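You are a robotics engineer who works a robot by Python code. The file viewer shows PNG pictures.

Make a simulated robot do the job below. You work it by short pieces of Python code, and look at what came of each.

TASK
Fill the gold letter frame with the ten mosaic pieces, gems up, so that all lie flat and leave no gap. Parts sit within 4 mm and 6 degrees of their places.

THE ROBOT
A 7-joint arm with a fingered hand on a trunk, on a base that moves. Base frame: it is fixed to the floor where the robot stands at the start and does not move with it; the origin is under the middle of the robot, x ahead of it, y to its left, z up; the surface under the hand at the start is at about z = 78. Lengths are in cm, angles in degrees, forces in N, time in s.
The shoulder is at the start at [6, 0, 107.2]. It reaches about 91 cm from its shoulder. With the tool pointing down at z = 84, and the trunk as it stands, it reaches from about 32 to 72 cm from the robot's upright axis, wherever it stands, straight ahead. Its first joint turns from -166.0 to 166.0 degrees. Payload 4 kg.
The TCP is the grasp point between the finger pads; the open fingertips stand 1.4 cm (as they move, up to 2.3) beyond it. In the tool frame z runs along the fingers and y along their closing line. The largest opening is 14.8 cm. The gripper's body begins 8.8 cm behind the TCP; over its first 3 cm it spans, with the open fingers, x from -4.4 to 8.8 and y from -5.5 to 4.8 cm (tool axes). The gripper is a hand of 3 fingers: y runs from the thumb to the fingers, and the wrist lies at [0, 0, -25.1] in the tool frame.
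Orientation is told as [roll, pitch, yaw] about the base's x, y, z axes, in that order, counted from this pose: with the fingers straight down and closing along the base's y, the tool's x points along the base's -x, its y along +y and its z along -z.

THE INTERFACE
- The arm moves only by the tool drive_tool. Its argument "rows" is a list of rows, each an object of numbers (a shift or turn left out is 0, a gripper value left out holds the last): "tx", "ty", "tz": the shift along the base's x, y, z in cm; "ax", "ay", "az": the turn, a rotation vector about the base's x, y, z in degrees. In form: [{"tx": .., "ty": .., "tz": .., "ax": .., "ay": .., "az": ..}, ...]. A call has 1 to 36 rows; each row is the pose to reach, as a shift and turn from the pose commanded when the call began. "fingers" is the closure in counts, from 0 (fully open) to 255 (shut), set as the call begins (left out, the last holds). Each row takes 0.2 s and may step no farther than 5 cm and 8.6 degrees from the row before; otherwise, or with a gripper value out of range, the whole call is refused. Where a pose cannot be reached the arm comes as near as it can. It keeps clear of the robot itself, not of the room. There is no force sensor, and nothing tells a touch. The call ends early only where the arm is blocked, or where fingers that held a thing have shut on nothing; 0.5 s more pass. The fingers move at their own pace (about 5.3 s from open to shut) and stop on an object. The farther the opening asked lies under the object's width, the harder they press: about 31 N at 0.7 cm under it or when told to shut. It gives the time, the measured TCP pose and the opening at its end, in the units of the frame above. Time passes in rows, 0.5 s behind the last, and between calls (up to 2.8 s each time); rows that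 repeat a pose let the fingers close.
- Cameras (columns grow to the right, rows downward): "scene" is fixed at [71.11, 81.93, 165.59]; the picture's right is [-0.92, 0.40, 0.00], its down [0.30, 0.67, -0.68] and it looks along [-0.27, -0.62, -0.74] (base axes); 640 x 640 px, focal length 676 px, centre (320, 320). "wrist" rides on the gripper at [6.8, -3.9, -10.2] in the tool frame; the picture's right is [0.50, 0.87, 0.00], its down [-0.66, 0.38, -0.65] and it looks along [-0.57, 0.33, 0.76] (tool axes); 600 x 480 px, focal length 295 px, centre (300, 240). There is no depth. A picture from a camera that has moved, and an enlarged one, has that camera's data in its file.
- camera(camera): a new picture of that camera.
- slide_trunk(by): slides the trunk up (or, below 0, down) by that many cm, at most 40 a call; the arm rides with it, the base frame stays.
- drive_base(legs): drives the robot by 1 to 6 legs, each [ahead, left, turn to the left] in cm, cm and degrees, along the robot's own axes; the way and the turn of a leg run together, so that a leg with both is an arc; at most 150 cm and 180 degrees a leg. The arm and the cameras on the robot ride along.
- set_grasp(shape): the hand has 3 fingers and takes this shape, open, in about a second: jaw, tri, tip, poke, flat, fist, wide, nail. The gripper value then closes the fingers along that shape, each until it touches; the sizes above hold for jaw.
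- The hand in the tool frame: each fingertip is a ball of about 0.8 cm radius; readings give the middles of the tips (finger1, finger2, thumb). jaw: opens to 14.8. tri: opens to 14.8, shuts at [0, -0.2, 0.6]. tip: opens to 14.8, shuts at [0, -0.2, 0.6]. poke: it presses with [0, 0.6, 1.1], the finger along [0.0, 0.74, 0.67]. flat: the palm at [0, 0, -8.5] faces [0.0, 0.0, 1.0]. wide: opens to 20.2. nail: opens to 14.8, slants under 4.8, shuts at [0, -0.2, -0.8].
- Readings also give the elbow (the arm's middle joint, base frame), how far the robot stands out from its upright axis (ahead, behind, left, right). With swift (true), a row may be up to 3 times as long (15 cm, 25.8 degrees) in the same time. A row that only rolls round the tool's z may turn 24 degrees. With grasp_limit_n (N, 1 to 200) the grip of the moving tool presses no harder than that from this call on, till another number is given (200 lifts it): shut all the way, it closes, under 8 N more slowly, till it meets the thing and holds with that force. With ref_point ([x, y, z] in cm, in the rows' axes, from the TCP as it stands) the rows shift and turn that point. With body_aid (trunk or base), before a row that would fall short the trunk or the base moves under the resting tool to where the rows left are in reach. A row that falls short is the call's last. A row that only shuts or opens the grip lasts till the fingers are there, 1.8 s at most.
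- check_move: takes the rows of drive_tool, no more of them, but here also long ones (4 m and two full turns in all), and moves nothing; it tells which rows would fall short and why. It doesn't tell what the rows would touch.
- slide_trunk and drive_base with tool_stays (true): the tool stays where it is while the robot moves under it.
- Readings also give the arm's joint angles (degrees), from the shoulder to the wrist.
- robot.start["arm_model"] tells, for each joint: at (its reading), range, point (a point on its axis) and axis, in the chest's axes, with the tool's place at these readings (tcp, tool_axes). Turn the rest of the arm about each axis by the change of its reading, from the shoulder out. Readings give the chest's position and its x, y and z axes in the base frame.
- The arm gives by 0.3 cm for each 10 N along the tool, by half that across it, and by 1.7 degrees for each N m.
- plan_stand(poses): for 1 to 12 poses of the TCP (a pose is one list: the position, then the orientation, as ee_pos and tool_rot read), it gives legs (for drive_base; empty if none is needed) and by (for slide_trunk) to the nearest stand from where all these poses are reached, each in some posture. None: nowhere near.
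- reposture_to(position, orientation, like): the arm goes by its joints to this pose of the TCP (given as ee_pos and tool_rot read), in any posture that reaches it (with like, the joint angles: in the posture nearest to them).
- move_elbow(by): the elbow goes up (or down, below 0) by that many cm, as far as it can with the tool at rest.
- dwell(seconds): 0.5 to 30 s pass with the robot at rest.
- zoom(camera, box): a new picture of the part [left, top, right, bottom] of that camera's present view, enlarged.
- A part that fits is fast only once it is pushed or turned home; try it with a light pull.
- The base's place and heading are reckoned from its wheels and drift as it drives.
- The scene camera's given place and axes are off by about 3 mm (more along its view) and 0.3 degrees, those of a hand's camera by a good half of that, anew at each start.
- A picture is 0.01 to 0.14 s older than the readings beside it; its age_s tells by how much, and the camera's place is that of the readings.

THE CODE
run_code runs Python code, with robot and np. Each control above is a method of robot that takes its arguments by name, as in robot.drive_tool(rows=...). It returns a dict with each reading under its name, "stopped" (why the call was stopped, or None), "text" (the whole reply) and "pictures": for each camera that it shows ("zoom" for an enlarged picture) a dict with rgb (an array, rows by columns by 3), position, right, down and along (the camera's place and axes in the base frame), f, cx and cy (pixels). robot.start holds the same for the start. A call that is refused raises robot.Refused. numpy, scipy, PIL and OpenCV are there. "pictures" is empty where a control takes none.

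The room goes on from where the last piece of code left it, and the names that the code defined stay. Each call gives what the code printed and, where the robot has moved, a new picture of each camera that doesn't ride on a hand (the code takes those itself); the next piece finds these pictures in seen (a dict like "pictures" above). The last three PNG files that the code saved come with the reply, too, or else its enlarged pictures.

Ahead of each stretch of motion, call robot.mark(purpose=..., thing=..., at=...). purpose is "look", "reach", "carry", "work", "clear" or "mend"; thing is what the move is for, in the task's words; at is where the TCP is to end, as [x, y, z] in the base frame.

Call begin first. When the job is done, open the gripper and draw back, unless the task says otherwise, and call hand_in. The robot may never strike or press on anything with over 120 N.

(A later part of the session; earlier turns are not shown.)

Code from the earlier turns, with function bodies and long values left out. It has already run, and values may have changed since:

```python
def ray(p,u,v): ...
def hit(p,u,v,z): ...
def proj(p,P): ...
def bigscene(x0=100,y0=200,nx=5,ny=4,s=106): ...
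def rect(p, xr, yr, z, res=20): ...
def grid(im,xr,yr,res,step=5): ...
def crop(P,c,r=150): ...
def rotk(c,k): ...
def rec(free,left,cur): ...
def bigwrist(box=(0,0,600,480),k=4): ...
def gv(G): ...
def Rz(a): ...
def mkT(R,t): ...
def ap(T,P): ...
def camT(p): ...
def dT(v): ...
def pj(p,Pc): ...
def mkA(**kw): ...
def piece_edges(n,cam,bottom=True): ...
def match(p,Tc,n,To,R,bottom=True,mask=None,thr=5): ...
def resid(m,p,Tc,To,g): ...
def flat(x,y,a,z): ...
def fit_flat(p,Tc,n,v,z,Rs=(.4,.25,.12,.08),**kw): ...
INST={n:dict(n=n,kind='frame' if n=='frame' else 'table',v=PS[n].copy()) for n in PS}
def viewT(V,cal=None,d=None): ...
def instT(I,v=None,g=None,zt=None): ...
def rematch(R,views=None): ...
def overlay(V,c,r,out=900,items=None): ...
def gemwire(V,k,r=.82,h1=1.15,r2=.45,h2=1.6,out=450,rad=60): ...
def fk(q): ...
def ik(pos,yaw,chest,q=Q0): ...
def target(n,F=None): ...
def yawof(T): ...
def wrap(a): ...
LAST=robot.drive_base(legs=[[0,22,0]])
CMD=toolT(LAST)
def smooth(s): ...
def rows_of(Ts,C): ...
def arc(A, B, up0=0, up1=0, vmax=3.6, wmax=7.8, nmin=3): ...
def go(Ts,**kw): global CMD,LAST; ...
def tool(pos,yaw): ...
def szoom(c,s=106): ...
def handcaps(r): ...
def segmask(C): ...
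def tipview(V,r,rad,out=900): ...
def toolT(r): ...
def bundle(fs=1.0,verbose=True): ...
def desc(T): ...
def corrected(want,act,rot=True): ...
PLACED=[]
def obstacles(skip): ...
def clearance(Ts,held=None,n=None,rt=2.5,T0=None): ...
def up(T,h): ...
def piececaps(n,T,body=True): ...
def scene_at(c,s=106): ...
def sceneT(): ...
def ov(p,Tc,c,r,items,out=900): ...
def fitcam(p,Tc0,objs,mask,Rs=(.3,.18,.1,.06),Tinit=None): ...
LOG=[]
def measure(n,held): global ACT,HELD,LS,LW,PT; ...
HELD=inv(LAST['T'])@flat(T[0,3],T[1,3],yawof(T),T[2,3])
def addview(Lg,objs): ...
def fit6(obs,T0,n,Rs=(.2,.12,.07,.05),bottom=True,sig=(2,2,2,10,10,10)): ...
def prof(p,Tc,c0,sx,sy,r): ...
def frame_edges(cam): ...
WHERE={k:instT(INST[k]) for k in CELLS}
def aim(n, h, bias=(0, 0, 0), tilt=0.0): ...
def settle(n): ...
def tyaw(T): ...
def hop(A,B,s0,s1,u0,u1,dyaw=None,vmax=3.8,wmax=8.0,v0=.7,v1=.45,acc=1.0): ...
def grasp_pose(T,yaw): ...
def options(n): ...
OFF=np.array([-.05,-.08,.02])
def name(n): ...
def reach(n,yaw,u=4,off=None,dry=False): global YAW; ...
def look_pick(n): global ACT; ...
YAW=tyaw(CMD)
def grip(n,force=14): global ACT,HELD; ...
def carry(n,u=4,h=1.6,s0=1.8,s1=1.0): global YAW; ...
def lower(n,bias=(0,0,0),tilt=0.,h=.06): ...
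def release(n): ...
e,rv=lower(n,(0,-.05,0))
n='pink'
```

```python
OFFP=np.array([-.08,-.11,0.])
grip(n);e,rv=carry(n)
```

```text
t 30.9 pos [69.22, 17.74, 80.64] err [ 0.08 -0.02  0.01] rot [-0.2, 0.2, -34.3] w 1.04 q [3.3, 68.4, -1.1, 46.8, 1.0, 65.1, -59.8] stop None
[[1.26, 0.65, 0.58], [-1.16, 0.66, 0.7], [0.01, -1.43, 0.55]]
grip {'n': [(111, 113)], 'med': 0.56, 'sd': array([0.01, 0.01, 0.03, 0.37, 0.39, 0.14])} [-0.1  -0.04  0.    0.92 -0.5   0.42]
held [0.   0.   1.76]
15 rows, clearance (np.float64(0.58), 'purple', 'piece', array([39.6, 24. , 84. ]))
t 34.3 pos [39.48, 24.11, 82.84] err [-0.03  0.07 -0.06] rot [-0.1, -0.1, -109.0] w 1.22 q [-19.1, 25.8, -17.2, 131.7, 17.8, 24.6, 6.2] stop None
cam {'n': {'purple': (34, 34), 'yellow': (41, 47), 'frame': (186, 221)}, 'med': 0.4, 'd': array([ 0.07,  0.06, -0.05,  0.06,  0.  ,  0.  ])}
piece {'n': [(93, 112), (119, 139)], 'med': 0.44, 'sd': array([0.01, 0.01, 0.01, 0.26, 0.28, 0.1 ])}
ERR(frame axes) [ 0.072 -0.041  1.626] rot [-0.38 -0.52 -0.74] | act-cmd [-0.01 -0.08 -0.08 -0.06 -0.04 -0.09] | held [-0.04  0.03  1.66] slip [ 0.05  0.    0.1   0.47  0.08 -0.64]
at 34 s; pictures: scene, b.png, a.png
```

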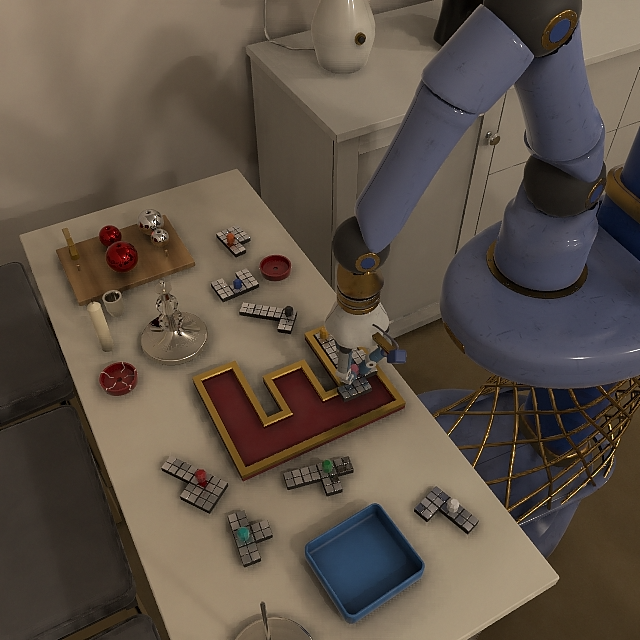

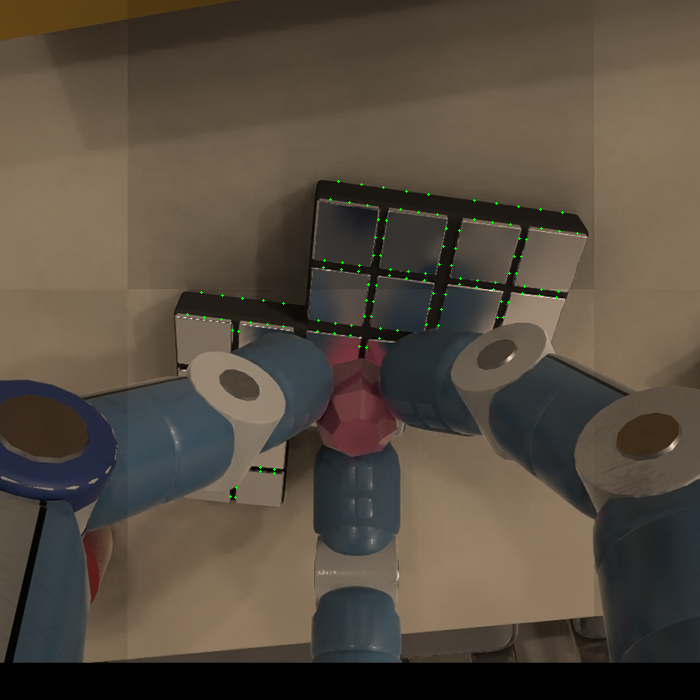

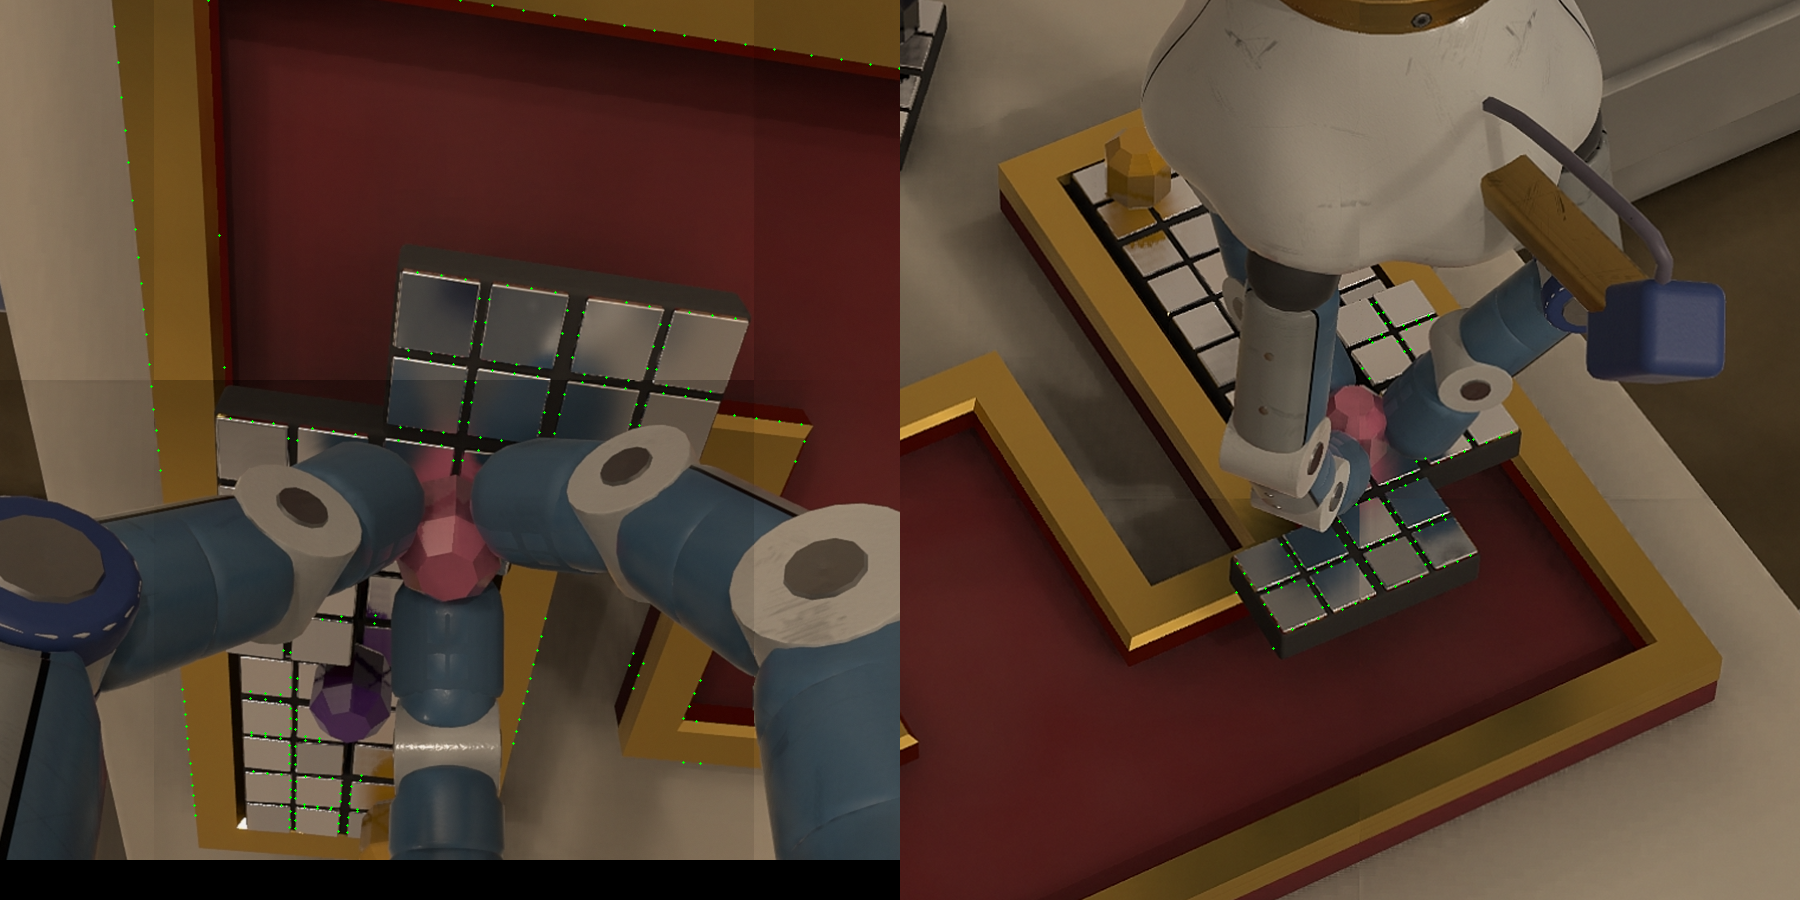

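```python
OPEN=200
def release(n):
    c=clearance([CMD],n=n,rt=2.4);print('open clearance',c);assert c[0]>.1
    robot.mark(purpose='clear',thing=name(n),at=[float(x) for x in CMD[:3,3].round(1)])
    go([CMD.copy()],fingers=OPEN);r=measure(n,HELD);settle(n);return r
def reach(n,yaw,u=4,off=None,dry=False):
    global YAW
    yaw=(lambda b:b+15*round((yaw-b)/15))(yawof(WHERE[n])+7.5)
    Gp=grasp_pose(WHERE[n],yaw);B=up(Gp,.25);B[:3,3]-=OFF if off is None else off
    cur=YAW+wrap(tyaw(CMD)-YAW)
    Ts=hop(CMD,B,1.9,1.7,u,u,dyaw=yaw-cur);c=clearance(Ts,rt=2.4);print(len(Ts),'rows, clearance',c,'yaw',cur,yaw)
    r=robot.check_move(rows=rows_of(Ts,CMD))['text'];print(r.split('\n')[0])
    if dry: return
    assert c[0]>.2 and r.startswith('every row')
    robot.mark(purpose='reach',thing=name(n),at=[float(x) for x in Gp[:3,3].round(1)])
    go(Ts);YAW=yaw
    look_pick(n)
e,rv=lower(n,(0.01,-.02,0))
assert e[2]<.16 and np.abs(rv).max()<2
e,rv=release(n)
assert e[2]<.12 and np.abs(rv).max()<1.3
OFF=np.array([-.03,-.17,-.05])
n='red';reach(n,-118)
```

```text
t 35.8 pos [39.6, 24.03, 81.2] err [ 0.15 -0.02 -0.13] rot [-0.2, -0.2, -108.2] w 1.23 q [-17.3, 28.3, -15.2, 131.7, 19.1, 22.1, 4.2] stop None
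cam {'n': {'purple': (58, 58), 'yellow': (17, 18), 'frame': (174, 198)}, 'med': 0.73, 'd': array([ 0.19,  0.01,  0.09,  0.06, -0.18,  0.02])}
piece {'n': [(94, 111), (112, 134)], 'med': 0.66, 'sd': array([0.01, 0.01, 0.01, 0.33, 0.38, 0.12])}
ERR(frame axes) [0.072 0.008 0.072] rot [-0.22 -0.15  0.07] | act-cmd [ 0.06 -0.05 -0.09  0.01 -0.02  0.02] | held [-0.05  0.02  1.63] slip [-0.   -0.01  0.03 -0.44  0.19 -0.05]
open clearance (np.float64(0.64), 'purple', 'hand', array([39.5, 24.1, 81.3]))
t 37.1 pos [39.59, 24.02, 81.22] err [ 0.14 -0.03 -0.11] rot [-0.1, -0.2, -108.2] w 3.17 q [-17.3, 28.3, -15.2, 131.7, 19.1, 22.1, 4.2] stop None
cam {'n': {'purple': (60, 60), 'yellow': (20, 23), 'frame': (176, 199)}, 'med': 0.62, 'd': array([ 0.2 ,  0.01,  0.11,  0.05, -0.07,  0.01])}
piece {'n': [(118, 136), (124, 144)], 'med': 0.47, 'sd': array([0.  , 0.01, 0.01, 0.2 , 0.27, 0.08])}
ERR(frame axes) [0.083 0.009 0.055] rot [0.13 0.07 0.07] | act-cmd [ 0.06 -0.05 -0.06 -0.05 -0.04  0.03] | held [-0.04  0.02  1.68] slip [-0.01  0.01 -0.05 -0.12  0.37 -0.  ]
14 rows, clearance (np.float64(0.35), 'red', 'hand', array([66.6, 30.7, 80.9])) yaw -108.16247708464982 -118.5326342530555
every row is in reach
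t 40.5 pos [66.65, 30.67, 80.86] err [ 0.01 -0.04 -0.  ] rot [-0.2, -0.3, -118.7] w 3.27 q [-17.4, 64.4, -19.6, 57.3, 20.1, 61.4, 27.2] stop None
cam {'n': {'red': (186, 189), 'frame': (109, 111)}, 'med': 0.33, 'd': array([ 0.19, -0.09,  0.03, -0.05,  0.05,  0.02])}
gem in tool [-0.11  0.02  2.  ] act-cmd [ 0.05 -0.15 -0.06 -0.19 -0.17 -0.01]
at 41 s; pictures: scene, a.png, b.png
```

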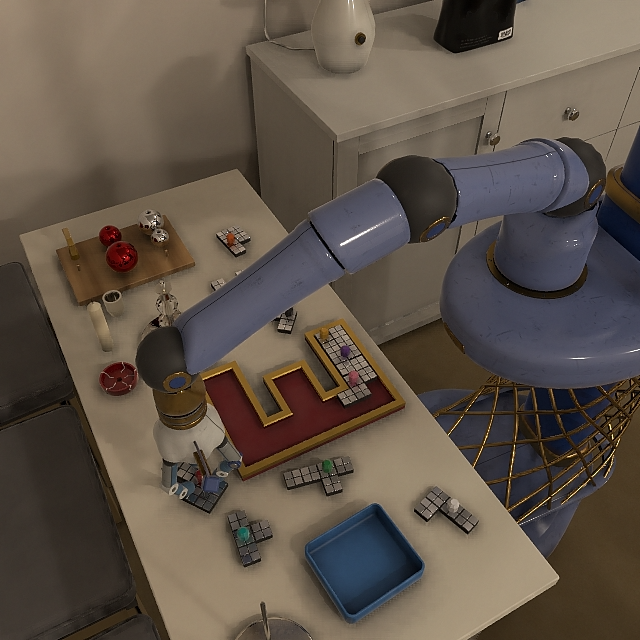

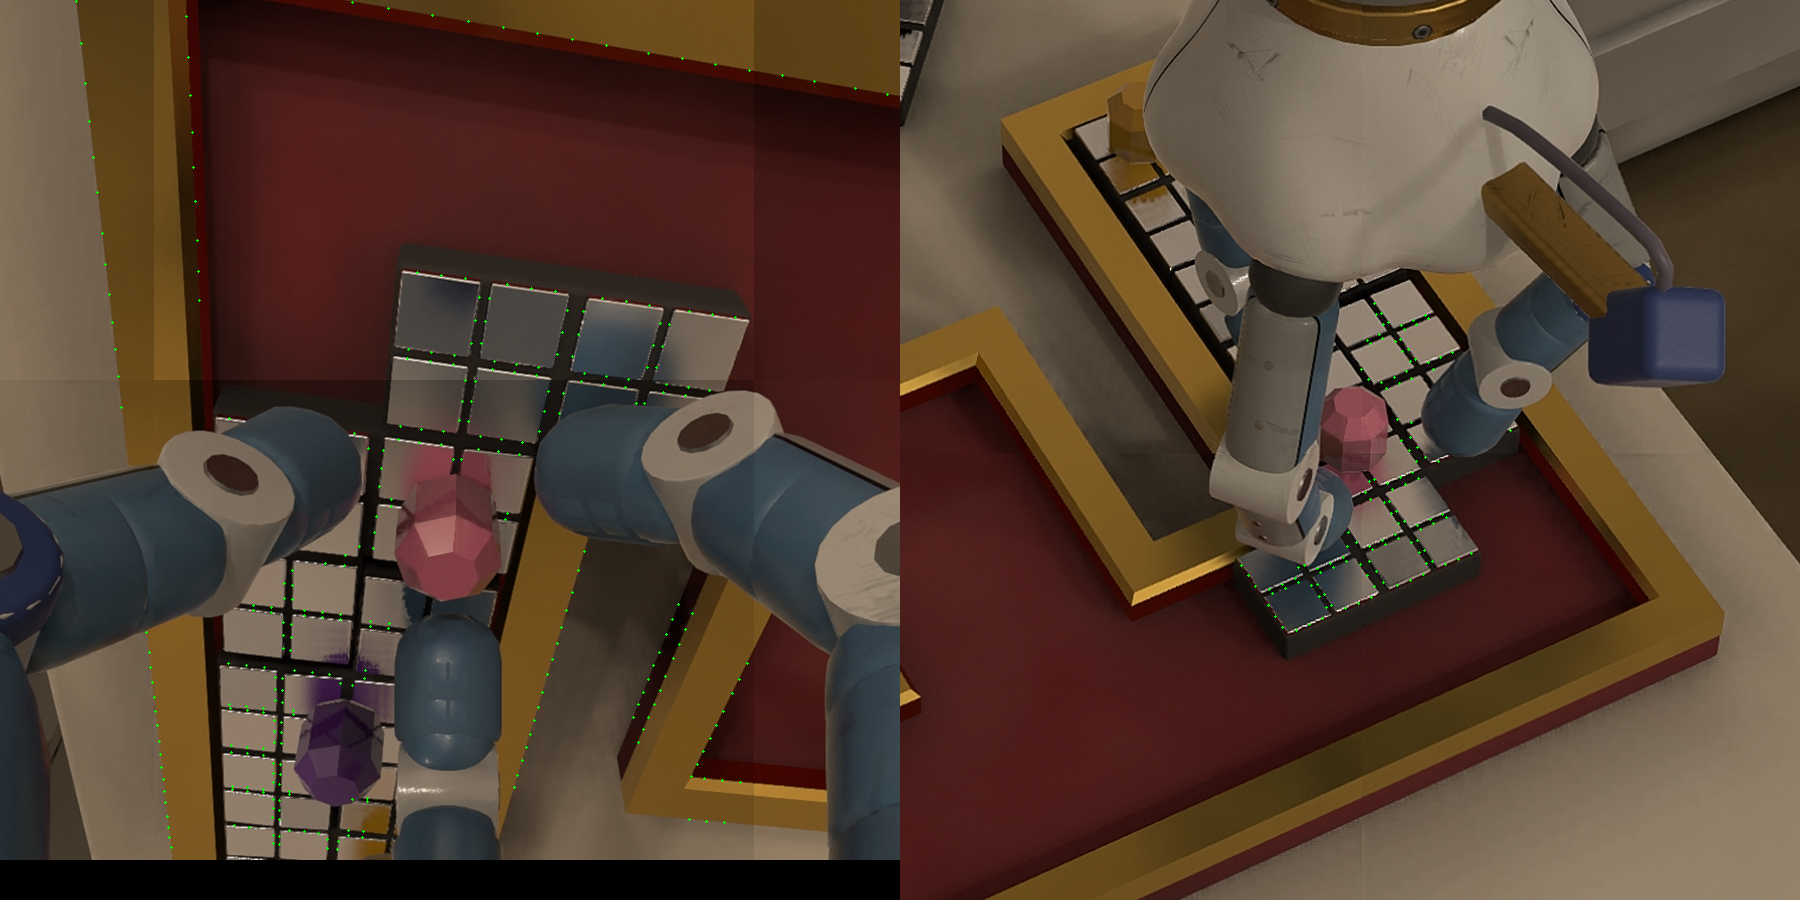

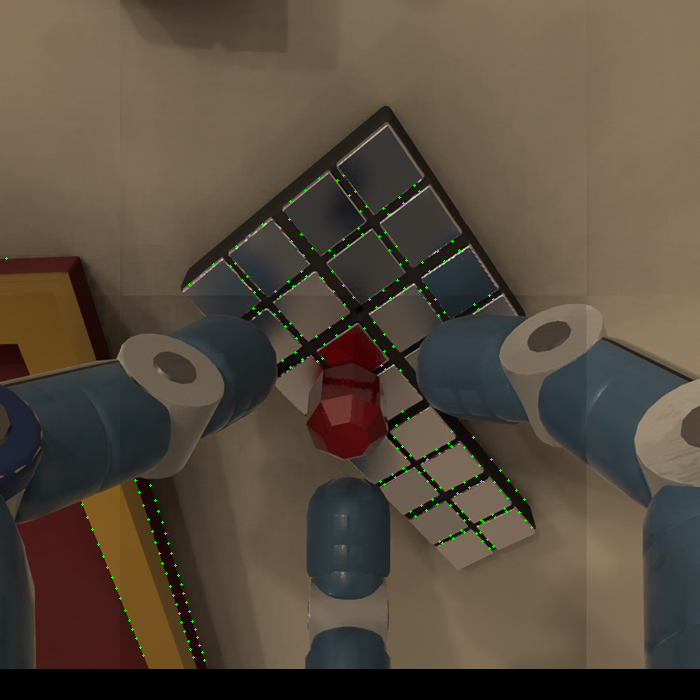

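```python
def armcaps():
    r=dict(LAST);r['T']=CMD;w=ap(CMD,[0,0,-25.1])
    return handcaps(r)+[(ap(CMD,[4,-2.3,-14]),ap(CMD,[7.8,-4.5,-11.5]),2.2),(w,np.array(LAST['elbow']),5.5)]
def survey(update=True):
    S=scene_at([48.5,22,79.5],110);Tc=sceneT();arm=armcaps()
    caps=[c for k in PLACED for c in piececaps(k,WHERE[k])]
    v,m,e=fit_flat(S,Tc,'frame',INST['frame']['v'],instT(INST['frame'])[2,3],Rs=(.15,.08,.05),mask=segmask(arm+caps))
    print('frame moved',(v-INST['frame']['v']).round(3),len(m['q']),round(e,4))
    if update and len(m['q'])>120 and (np.abs(v-INST['frame']['v'])>[.015,.015,.05]).any(): INST['frame']['v']=v;print(' frame updated')
    F=instT(INST['frame']);items=[(m,F)]
    for k in PLACED:
        T=WHERE[k];v,m,e=fit_flat(S,Tc,k,[T[0,3],T[1,3],yawof(T)],T[2,3],Rs=(.15,.08,.05),bottom=False,mask=segmask(arm+[c for j in PLACED if j!=k for c in piececaps(j,WHERE[j],False)]))
        if v is None or len(m['q'])<50: print(k,'hidden');continue
        N=flat(*v,T[2,3]);E=target(k)
        print(k,'off',(F[:3,:3].T@(N[:3,3]-E[:3,3]))[:2].round(3),round(wrap(v[2]-yawof(E)),2),'moved',(N[:2,3]-T[:2,3]).round(3),(len(m['q']),m['tot']),round(e,4))
        if update: WHERE[k]=N
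        items.append((m,N))
    return S,items
survey()
OFFP=np.array([-.03,-.14,-.04])
grip(n);e,rv=carry(n,u=2.5)
```

```text
frame moved [-0.001 -0.001  0.005] 496 0.002
yellow off [-0.015 -0.081] -0.01 moved [ 0.014 -0.034] (96, 96) 0.0063
purple off [-0.011 -0.153] -0.25 moved [ 0.037 -0.087] (125, 125) 0.0065
pink off [0.081 0.014] 0.08 moved [-0.002  0.005] (179, 179) 0.0057
t 41.8 pos [66.42, 30.68, 80.54] err [-0.13 -0.   -0.08] rot [-0.2, -0.3, -118.7] w 1.09 q [-17.4, 64.4, -19.5, 57.9, 20.1, 60.9, 27.1] stop None
[[1.28, 0.75, 0.61], [-1.16, 0.71, 0.56], [-0.06, -1.33, 0.65]]
grip {'n': [(162, 164)], 'med': 0.61, 'sd': array([0.  , 0.02, 0.03, 0.22, 0.34, 0.08])} [ 0.08  0.01 -0.02  0.04  0.07  0.18]
held [0.   0.14 1.78]
22 rows, clearance (np.float64(5.1), 'teal', 'piece', array([66.5, 30.6, 82.8]))
t 46.6 pos [59.9, 17.81, 83.02] err [-0.07  0.05  0.06] rot [0.0, 0.1, 26.0] w 1.3 q [11.4, 48.9, 10.7, 83.1, -10.6, 49.1, -113.4] stop None
cam {'n': {'green': (90, 117), 'frame': (137, 160)}, 'med': 0.27, 'd': array([-0.15, -0.14,  0.02,  0.  , -0.07,  0.08])}
piece {'n': [(158, 161), (124, 137)], 'med': 0.56, 'sd': array([0.  , 0.  , 0.01, 0.11, 0.27, 0.05])}
ERR(frame axes) [-0.026 -0.056  1.733] rot [ 0.55 -0.1   1.32] | act-cmd [-0.04 -0.21 -0.01  0.12  0.11  0.18] | held [0.   0.15 1.68] slip [ 0.01 -0.    0.1  -0.5  -0.36  1.14]
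at 47 s; pictures: scene, b.png, a.png
```

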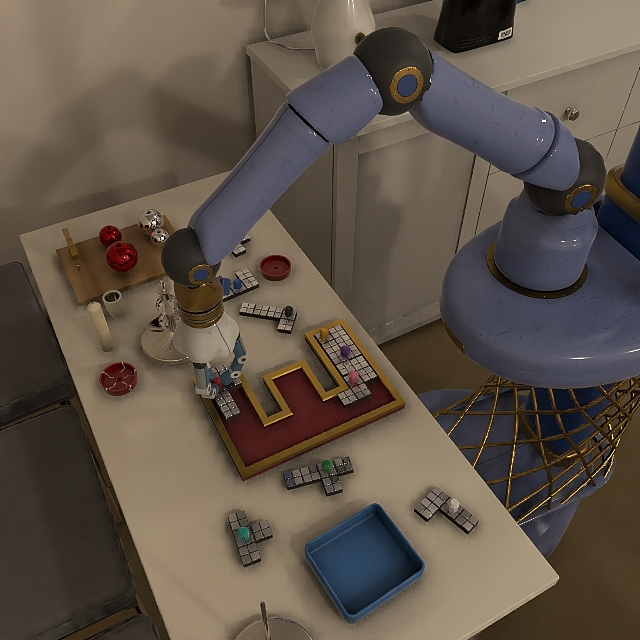

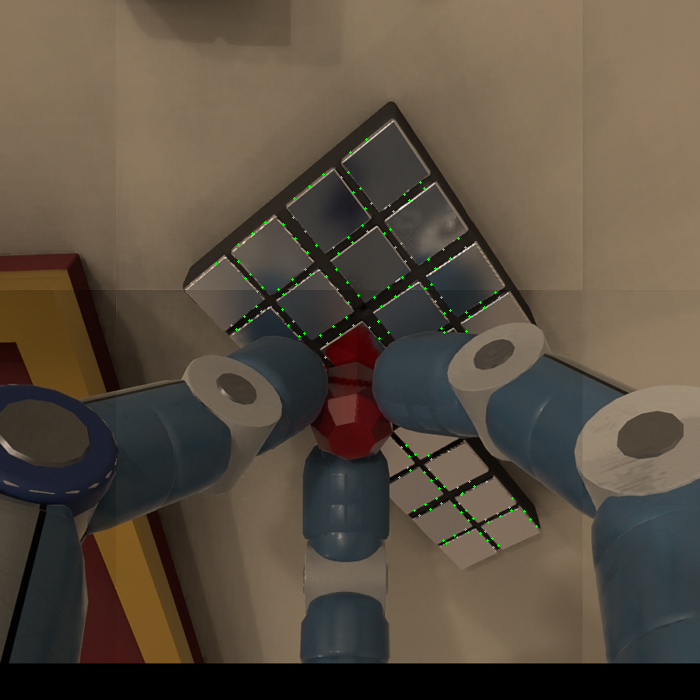

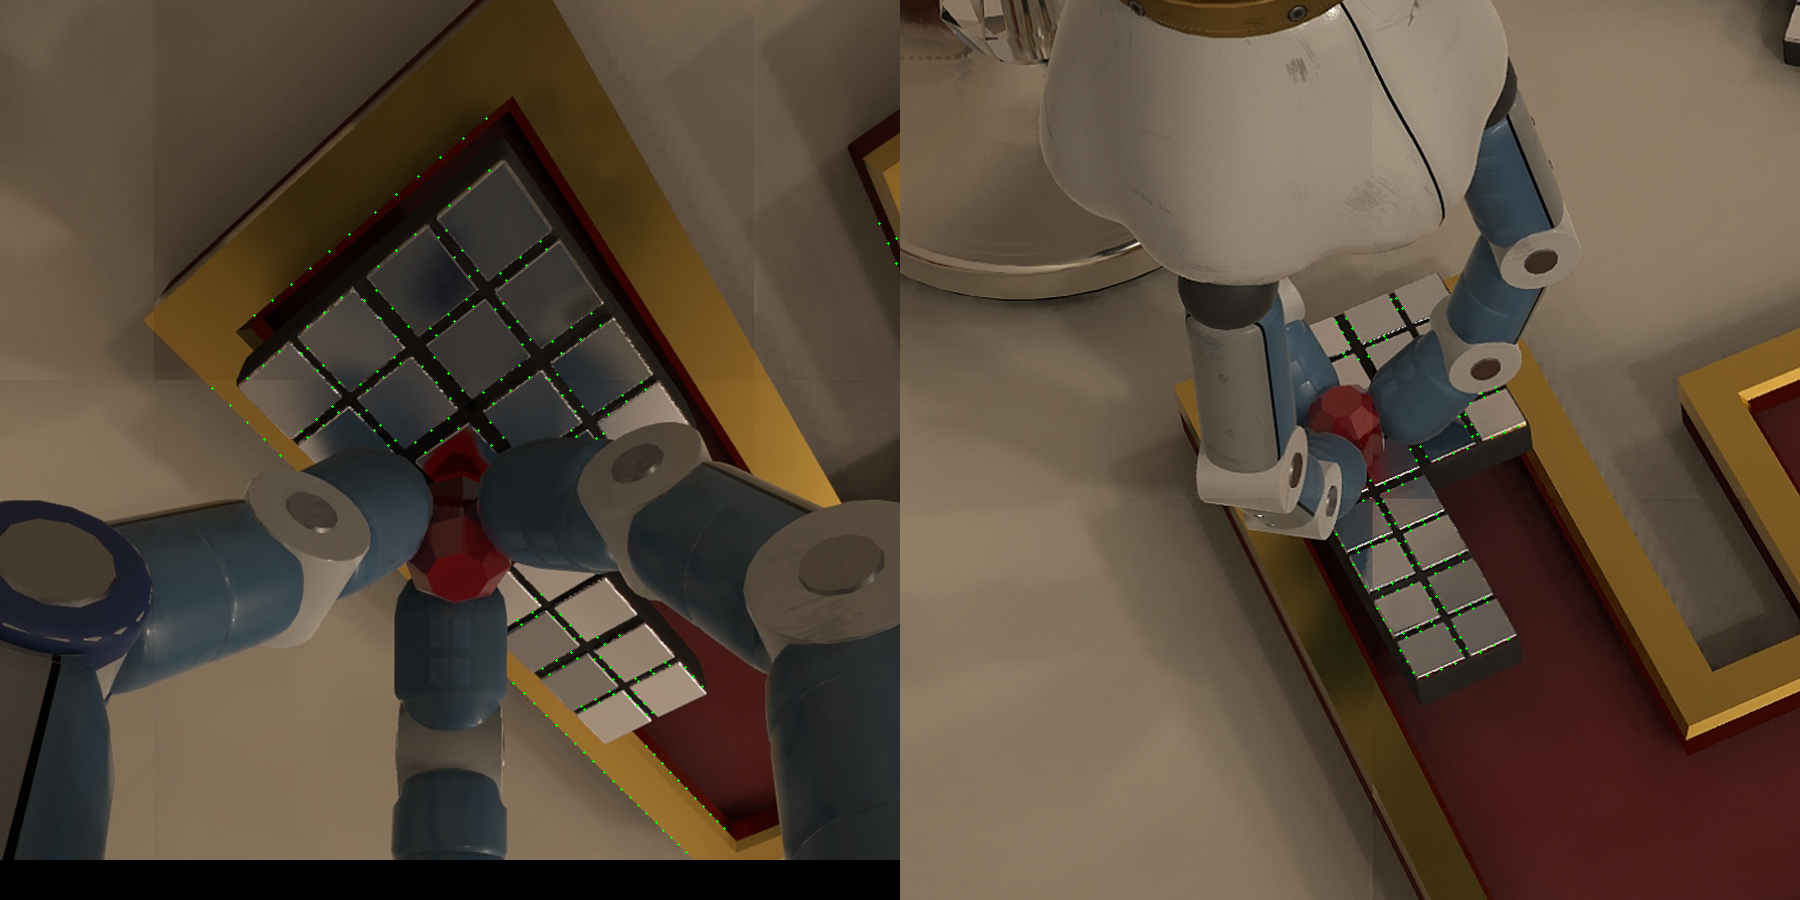

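```python
e,rv=lower(n,(0.02,-.02,0))
assert e[2]<.16 and np.abs(rv).max()<2
e,rv=release(n)
assert e[2]<.12 and np.abs(rv).max()<1.3
OFF=np.array([.05,-.13,-.02])
n='white';reach(n,58)
S,it=survey()
```

```text
t 48.0 pos [60.03, 17.75, 81.39] err [ 0.02 -0.04  0.11] rot [0.1, 0.1, 24.6] w 1.31 q [10.9, 50.6, 10.2, 83.0, -10.6, 47.4, -111.8] stop None
cam {'n': {'green': (47, 64), 'frame': (141, 163)}, 'med': 0.25, 'd': array([-0.19, -0.21,  0.19, -0.05, -0.01,  0.05])}
piece {'n': [(158, 161), (124, 137)], 'med': 0.54, 'sd': array([0.  , 0.  , 0.01, 0.11, 0.26, 0.05])}
ERR(frame axes) [ 0.019 -0.034  0.069] rot [ 0.18  0.07 -0.23] | act-cmd [-0.04 -0.22  0.    0.1   0.14 -0.04] | held [0.   0.14 1.67] slip [-0.01 -0.    0.01  0.17  0.33 -0.01]
open clearance (np.float64(4.78), 'candlebase', 'hand', array([60. , 17.8, 81.3]))
t 49.5 pos [60.03, 17.75, 81.37] err [ 0.02 -0.04  0.09] rot [0.1, 0.1, 24.6] w 3.31 q [10.9, 50.7, 10.2, 83.0, -10.6, 47.4, -111.8] stop None
cam {'n': {'green': (47, 62), 'frame': (129, 155)}, 'med': 0.24, 'd': array([-0.19, -0.21,  0.2 , -0.05, -0.01,  0.05])}
piece {'n': [(169, 173), (133, 150)], 'med': 0.52, 'sd': array([0.  , 0.  , 0.01, 0.1 , 0.26, 0.05])}
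ERR(frame axes) [ 0.008 -0.032  0.057] rot [ 0.05  0.19 -0.24] | act-cmd [-0.04 -0.21 -0.03  0.09  0.11 -0.04] | held [0.01 0.15 1.66] slip [ 0.    0.01  0.01  0.16  0.12 -0.01]
17 rows, clearance (np.float64(0.49), 'red', 'hand', array([60. , 17.8, 81.6])) yaw 24.665278410172448 58.622648786665266
every row is in reach
t 53.3 pos [36.54, 48.91, 80.81] err [-0.01 -0.02 -0.02] rot [-0.1, -0.1, 58.7] w 3.22 q [-27.3, 36.1, 17.0, 117.2, -20.8, 29.3, -89.2] stop None
cam {'n': {'white': (106, 106)}, 'med': 0.53, 'd': array([ 0.08, -0.  ,  0.05,  0.01, -0.  ,  0.01])}
gem in tool [-0.11  0.08  1.85] act-cmd [ 0.01 -0.19 -0.17 -0.11 -0.12  0.03]
frame moved [-0.001 -0.001  0.004] 523 0.002
yellow off [-0.014 -0.081] -0.02 moved [0. 0.] (95, 95) 0.006
purple off [-0.011 -0.153] -0.25 moved [ 0. -0.] (125, 125) 0.0062
pink off [0.082 0.013] 0.06 moved [ 0.    -0.001] (179, 179) 0.0048
red off [ 0.074 -0.072] -0.08 moved [ 0.068 -0.036] (222, 222) 0.0068
at 53 s; pictures: scene, a.png, b.png
```

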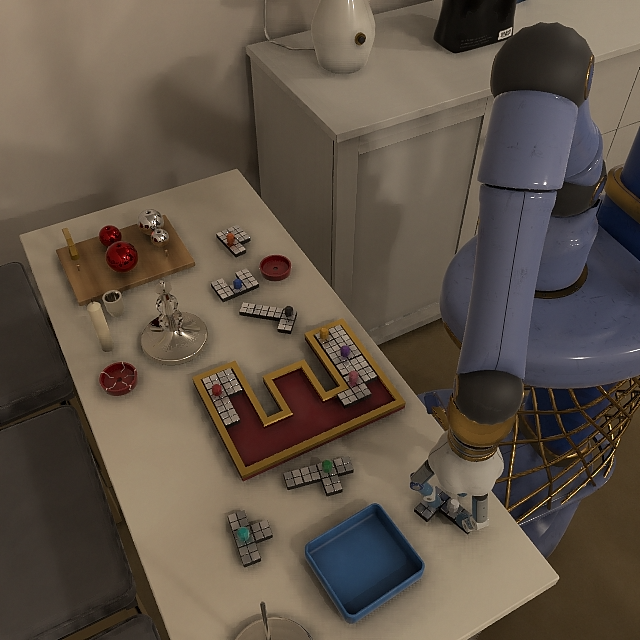

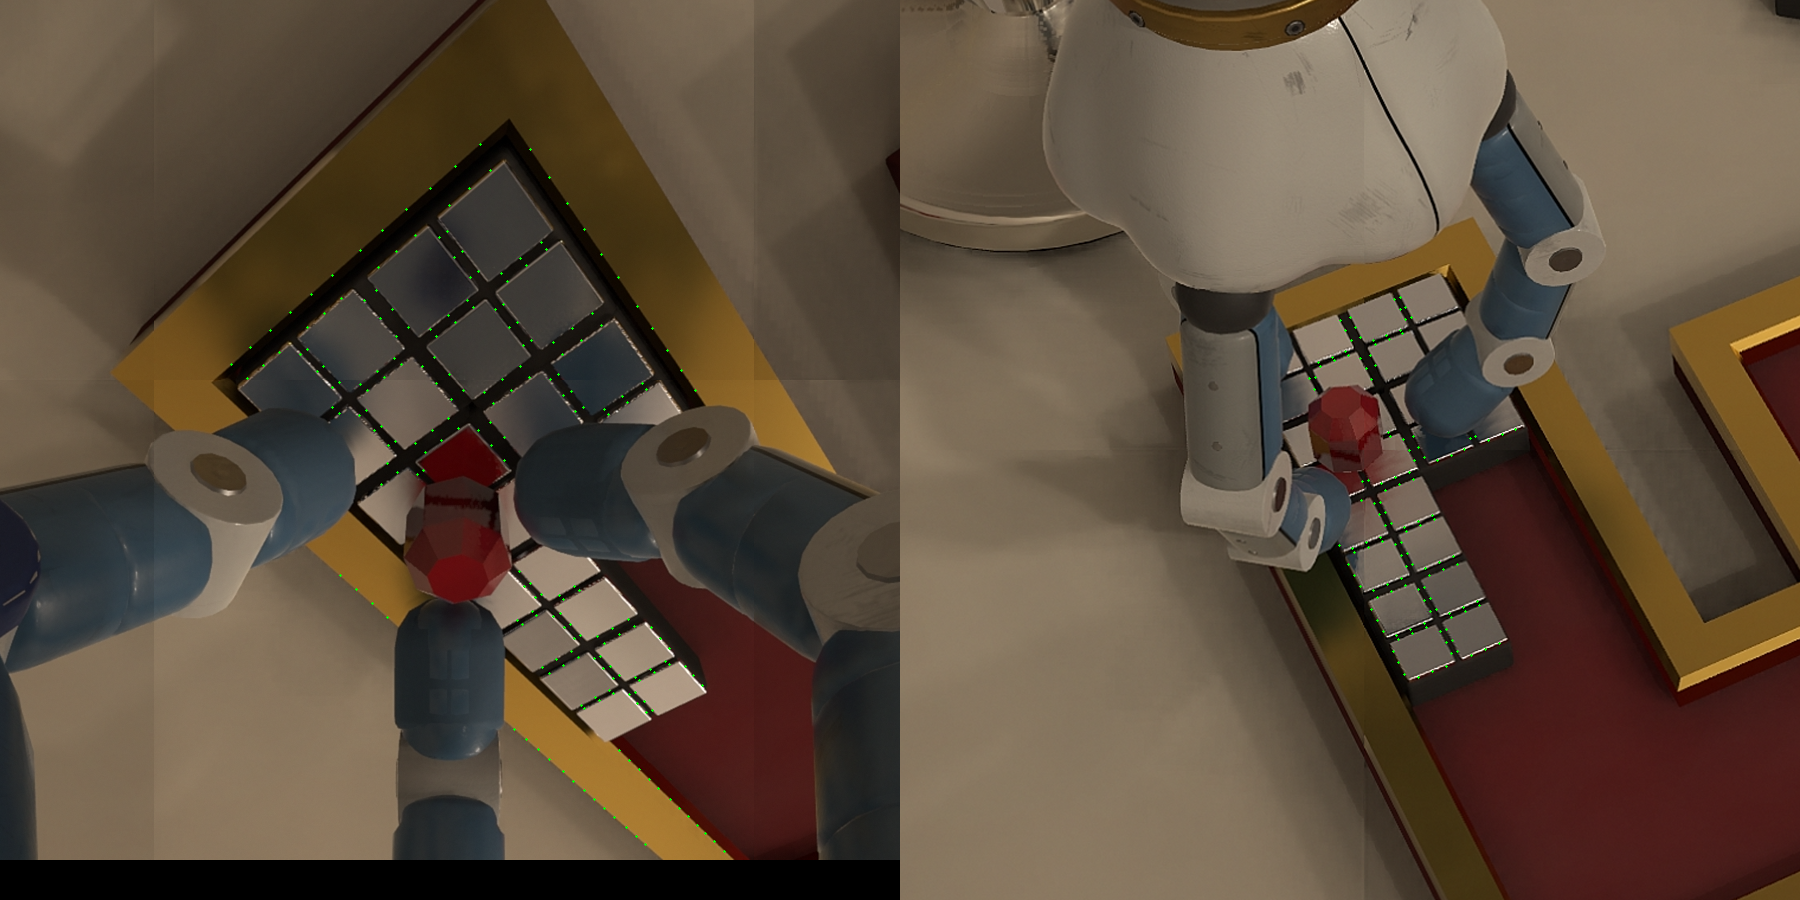

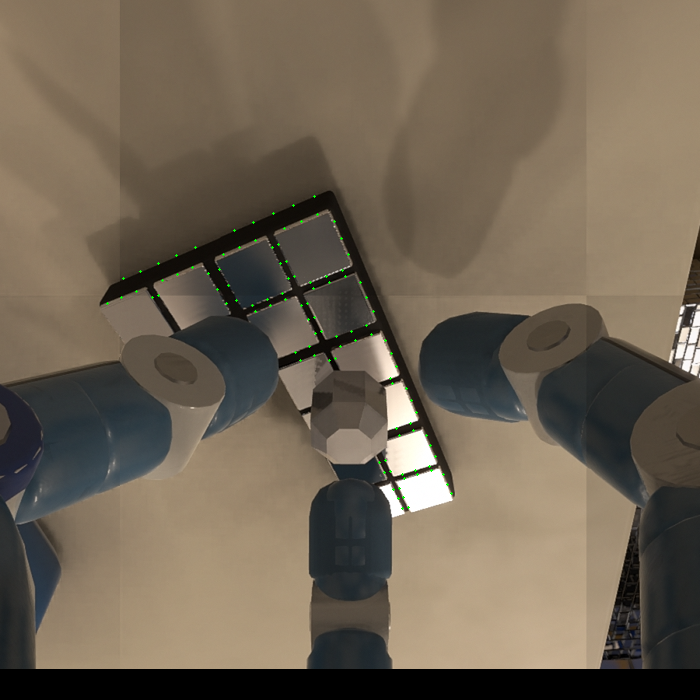

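```python
F=instT(INST['frame'])
for i,Lg in enumerate(LOG):
    if Lg['n'] not in('purple','pink'): continue
    mk=segmask(handcaps(Lg['r'])+piececaps(Lg['n'],Lg['PT']))
    Tc,ms,info=fitcam(Lg['W'],Lg['Tc'],{'frame':F},mk,Rs=(.1,.06))
    out=[]
    for k in Lg['placed']:
        T=WHERE[k];v,m,e=fit_flat(Lg['W'],Tc,k,[T[0,3],T[1,3],yawof(T)],T[2,3],Rs=(.15,.08,.05),bottom=False,mask=mk)
        if v is not None: out.append((k,(F[:2,:2].T@(v[:2]-target(k)[:2,3])).round(3),len(m['q'])))
    print(i,Lg['n'],round(Lg['PT'][2,3],2),info['med'],out)
print(LAST['fingertips'])
```

```text
6 purple 81.19 0.21 [('yellow', array([-0.016, -0.047]), 41)]
7 purple 79.6 0.22 [('yellow', array([-0.016, -0.058]), 40)]
8 purple 79.6 0.19 [('yellow', array([-0.017, -0.054]), 37)]
9 pink 81.16 0.09 [('yellow', array([-0.006, -0.087]), 45), ('purple', array([-0.003, -0.157]), 34)]
10 pink 79.61 0.11 [('yellow', array([-0.011, -0.094]), 20), ('purple', array([-0.004, -0.153]), 58)]
11 pink 79.59 0.12 [('yellow', array([-0.009, -0.104]), 23), ('purple', array([-0.002, -0.155]), 63)]
[[2.07, 1.23, 0.62], [-2.11, 1.26, 0.61], [0.08, -2.42, 0.6]]
at 53 s; pictures: none, as the robot has not moved
```

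```python
OPEN=193
def reach(n,yaw,u=3,off=None,dry=False):
    global YAW
    yaw=(lambda b:b+15*round((yaw-b)/15))(yawof(WHERE[n])+7.5)
    Gp=grasp_pose(WHERE[n],yaw);B=up(Gp,.25);B[:3,3]-=OFF if off is None else off
    cur=YAW+wrap(tyaw(CMD)-YAW)
    Ts=hop(CMD,B,3.2,2.8,u,u,dyaw=yaw-cur,v0=.5,acc=.65);c=clearance(Ts,rt=2.55);print(len(Ts),'rows, clearance',c,'yaw',cur,yaw)
    r=robot.check_move(rows=rows_of(Ts,CMD))['text'];print(r.split('\n')[0])
    if dry: return Ts
    assert c[0]>.1 and r.startswith('every row')
    robot.mark(purpose='reach',thing=name(n),at=[float(x) for x in Gp[:3,3].round(1)])
    go(Ts);YAW=yaw
    look_pick(n)
OFFP=np.array([-.04,-.11,-.03])
grip(n);e,rv=carry(n,u=3,h=1.45,s0=2.2,s1=1.3)
```

```text
t 54.6 pos [36.59, 49.02, 80.67] err [-0.    0.04 -0.07] rot [-0.1, -0.2, 58.7] w 1.25 q [-27.4, 36.2, 17.0, 117.0, -20.8, 29.4, -89.1] stop None
[[1.15, 0.6, 0.66], [-1.25, 0.72, 0.66], [-0.06, -1.31, 0.53]]
grip {'n': [(104, 104)], 'med': 0.55, 'sd': array([0.01, 0.02, 0.03, 0.41, 0.44, 0.22])} [ 0.07  0.01 -0.03  0.36  0.22  1.09]
held [-0.09  0.03  1.8 ]
18 rows, clearance (np.float64(1.08), 'pink', 'piece', array([39.1, 29.1, 84.1]))
t 58.6 pos [39.11, 29.06, 82.8] err [ 0.03 -0.04 -0.01] rot [-0.1, 0.2, -50.0] w 1.39 q [-18.1, 25.3, -6.7, 131.2, 7.0, 23.9, -34.4] stop None
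cam {'n': {'black': (26, 33), 'pink': (54, 54), 'green': (14, 14), 'purple': (60, 60), 'yellow': (57, 57), 'frame': (130, 153)}, 'med': 0.35, 'd': array([-0.08,  0.19,  0.13,  0.02, -0.18,  0.02])}
piece {'n': [(89, 99), (53, 67)], 'med': 0.5, 'sd': array([0.01, 0.01, 0.01, 0.37, 0.27, 0.11])}
ERR(frame axes) [ 0.032 -0.079  1.486] rot [-0.75  0.33  0.47] | act-cmd [-0.02 -0.14 -0.04 -0.1   0.01 -0.01] | held [-0.14  0.01  1.75] slip [ 0.05  0.02  0.05 -0.32 -0.83  0.48]
at 59 s; pictures: scene, b.png, a.png
```

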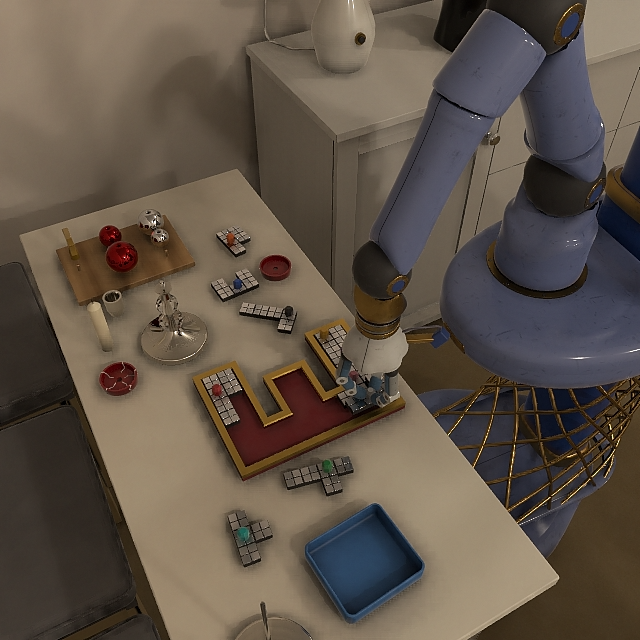

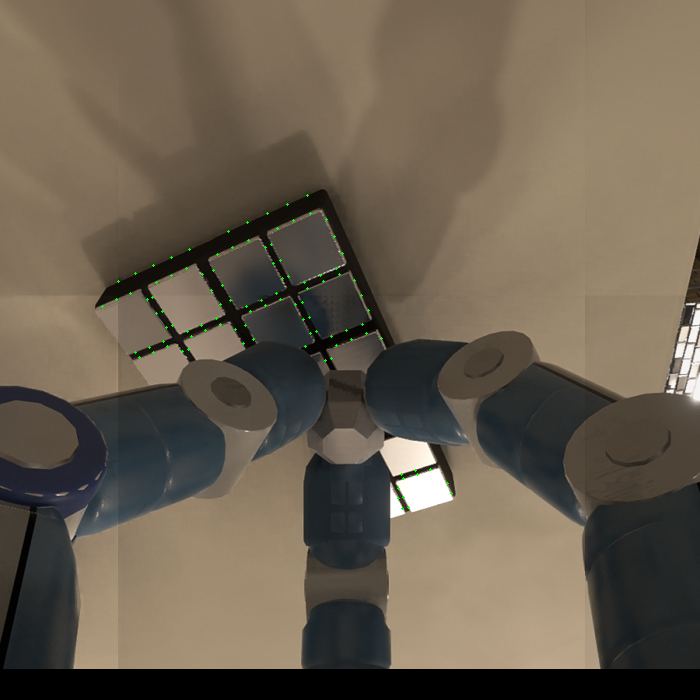

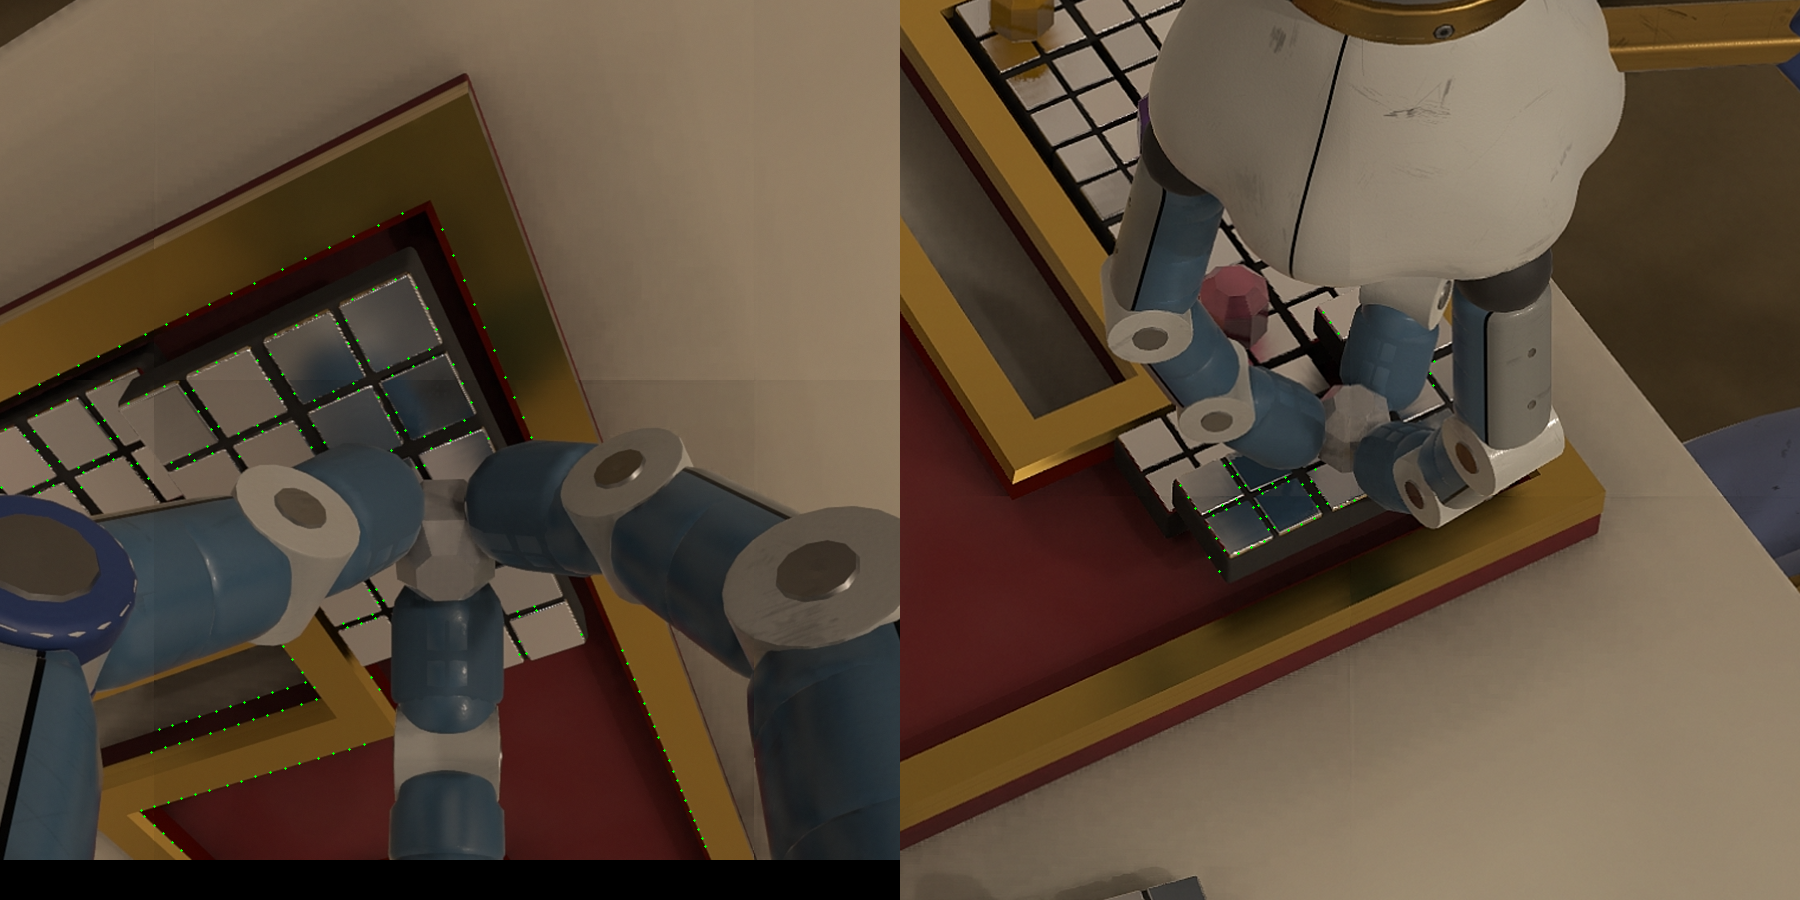

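```python
def lower(n,bias=(0,0,0),tilt=0.,h=.06):
    h0=PT[2,3]-target(n)[2,3];B=aim(n,h,bias,tilt)
    hs=[x for x in(1.33,1.13,.9,.62,.32) if h+.1<x<h0-.05]+[h]
    go([up(B,x-h) for x in hs]);return measure(n,HELD)
e,rv=lower(n,(-.01,.03,0))
assert e[2]<.16 and np.abs(rv).max()<2
e,rv=release(n)
assert e[2]<.12 and np.abs(rv).max()<1.3
OFF=np.array([.0,-.17,-.06])
n='green';reach(n,0)
S,it=survey()
```

```text
t 60.1 pos [39.03, 29.19, 81.36] err [ 0.   -0.02 -0.03] rot [0.0, 0.0, -50.5] w 1.39 q [-17.8, 27.7, -6.0, 131.3, 7.7, 21.4, -34.3] stop None
cam {'n': {'pink': (43, 44), 'purple': (61, 61), 'yellow': (58, 58), 'frame': (192, 222)}, 'med': 0.37, 'd': array([-0.02,  0.06,  0.07, -0.06,  0.03,  0.  ])}
piece {'n': [(93, 99), (52, 65)], 'med': 0.46, 'sd': array([0.01, 0.01, 0.01, 0.38, 0.27, 0.11])}
ERR(frame axes) [0.    0.056 0.071] rot [-0.46  0.25  0.14] | act-cmd [-0.02 -0.12 -0.02 -0.06 -0.01 -0.03] | held [-0.14  0.02  1.76] slip [-0.01  0.01 -0.01  0.07  0.27  0.15]
open clearance (np.float64(2.57), 'pink', 'hand', array([39. , 29.2, 81.4]))
t 61.4 pos [39.02, 29.18, 81.35] err [-0.01 -0.03 -0.04] rot [0.0, 0.0, -50.5] w 3.66 q [-17.8, 27.7, -6.0, 131.3, 7.7, 21.4, -34.3] stop None
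cam {'n': {'pink': (55, 56), 'purple': (23, 27), 'yellow': (42, 42), 'frame': (191, 226)}, 'med': 0.37, 'd': array([-0.01,  0.05,  0.07, -0.07,  0.05, -0.  ])}
piece {'n': [(106, 109), (80, 95)], 'med': 0.48, 'sd': array([0.  , 0.  , 0.01, 0.4 , 0.22, 0.09])}
ERR(frame axes) [-0.002  0.053  0.07 ] rot [-0.39  0.11  0.17] | act-cmd [-0.04 -0.13 -0.04 -0.11  0.   -0.03] | held [-0.15  0.03  1.75] slip [-0.    0.02  0.01  0.19  0.08  0.03]
14 rows, clearance (np.float64(0.6), 'white', 'hand', array([39. , 29.2, 81.6])) yaw -50.3521216533325 0.1896951064829535
every row is in reach
t 64.6 pos [49.71, 36.45, 80.91] err [0.01 0.02 0.04] rot [-0.1, -0.1, 0.2] w 3.68 q [-14.4, 40.5, 5.2, 104.7, -5.9, 35.0, -67.0] stop None
cam {'n': {'green': (169, 170), 'frame': (57, 62)}, 'med': 0.46, 'd': array([-0.04,  0.08,  0.01, -0.03,  0.03,  0.05])}
gem in tool [-0.06  0.06  2.05] act-cmd [-0.01 -0.15 -0.01 -0.06  0.04  0.06]
frame moved [-0.002 -0.001  0.002] 250 0.0021
yellow hidden
purple hidden
pink hidden
red off [ 0.074 -0.074] -0.07 moved [ 0.001 -0.001] (222, 222) 0.0067
white off [-0.004  0.059] 0.33 moved [-0.002  0.005] (76, 76) 0.005
at 65 s; pictures: scene, a.png, b.png
```

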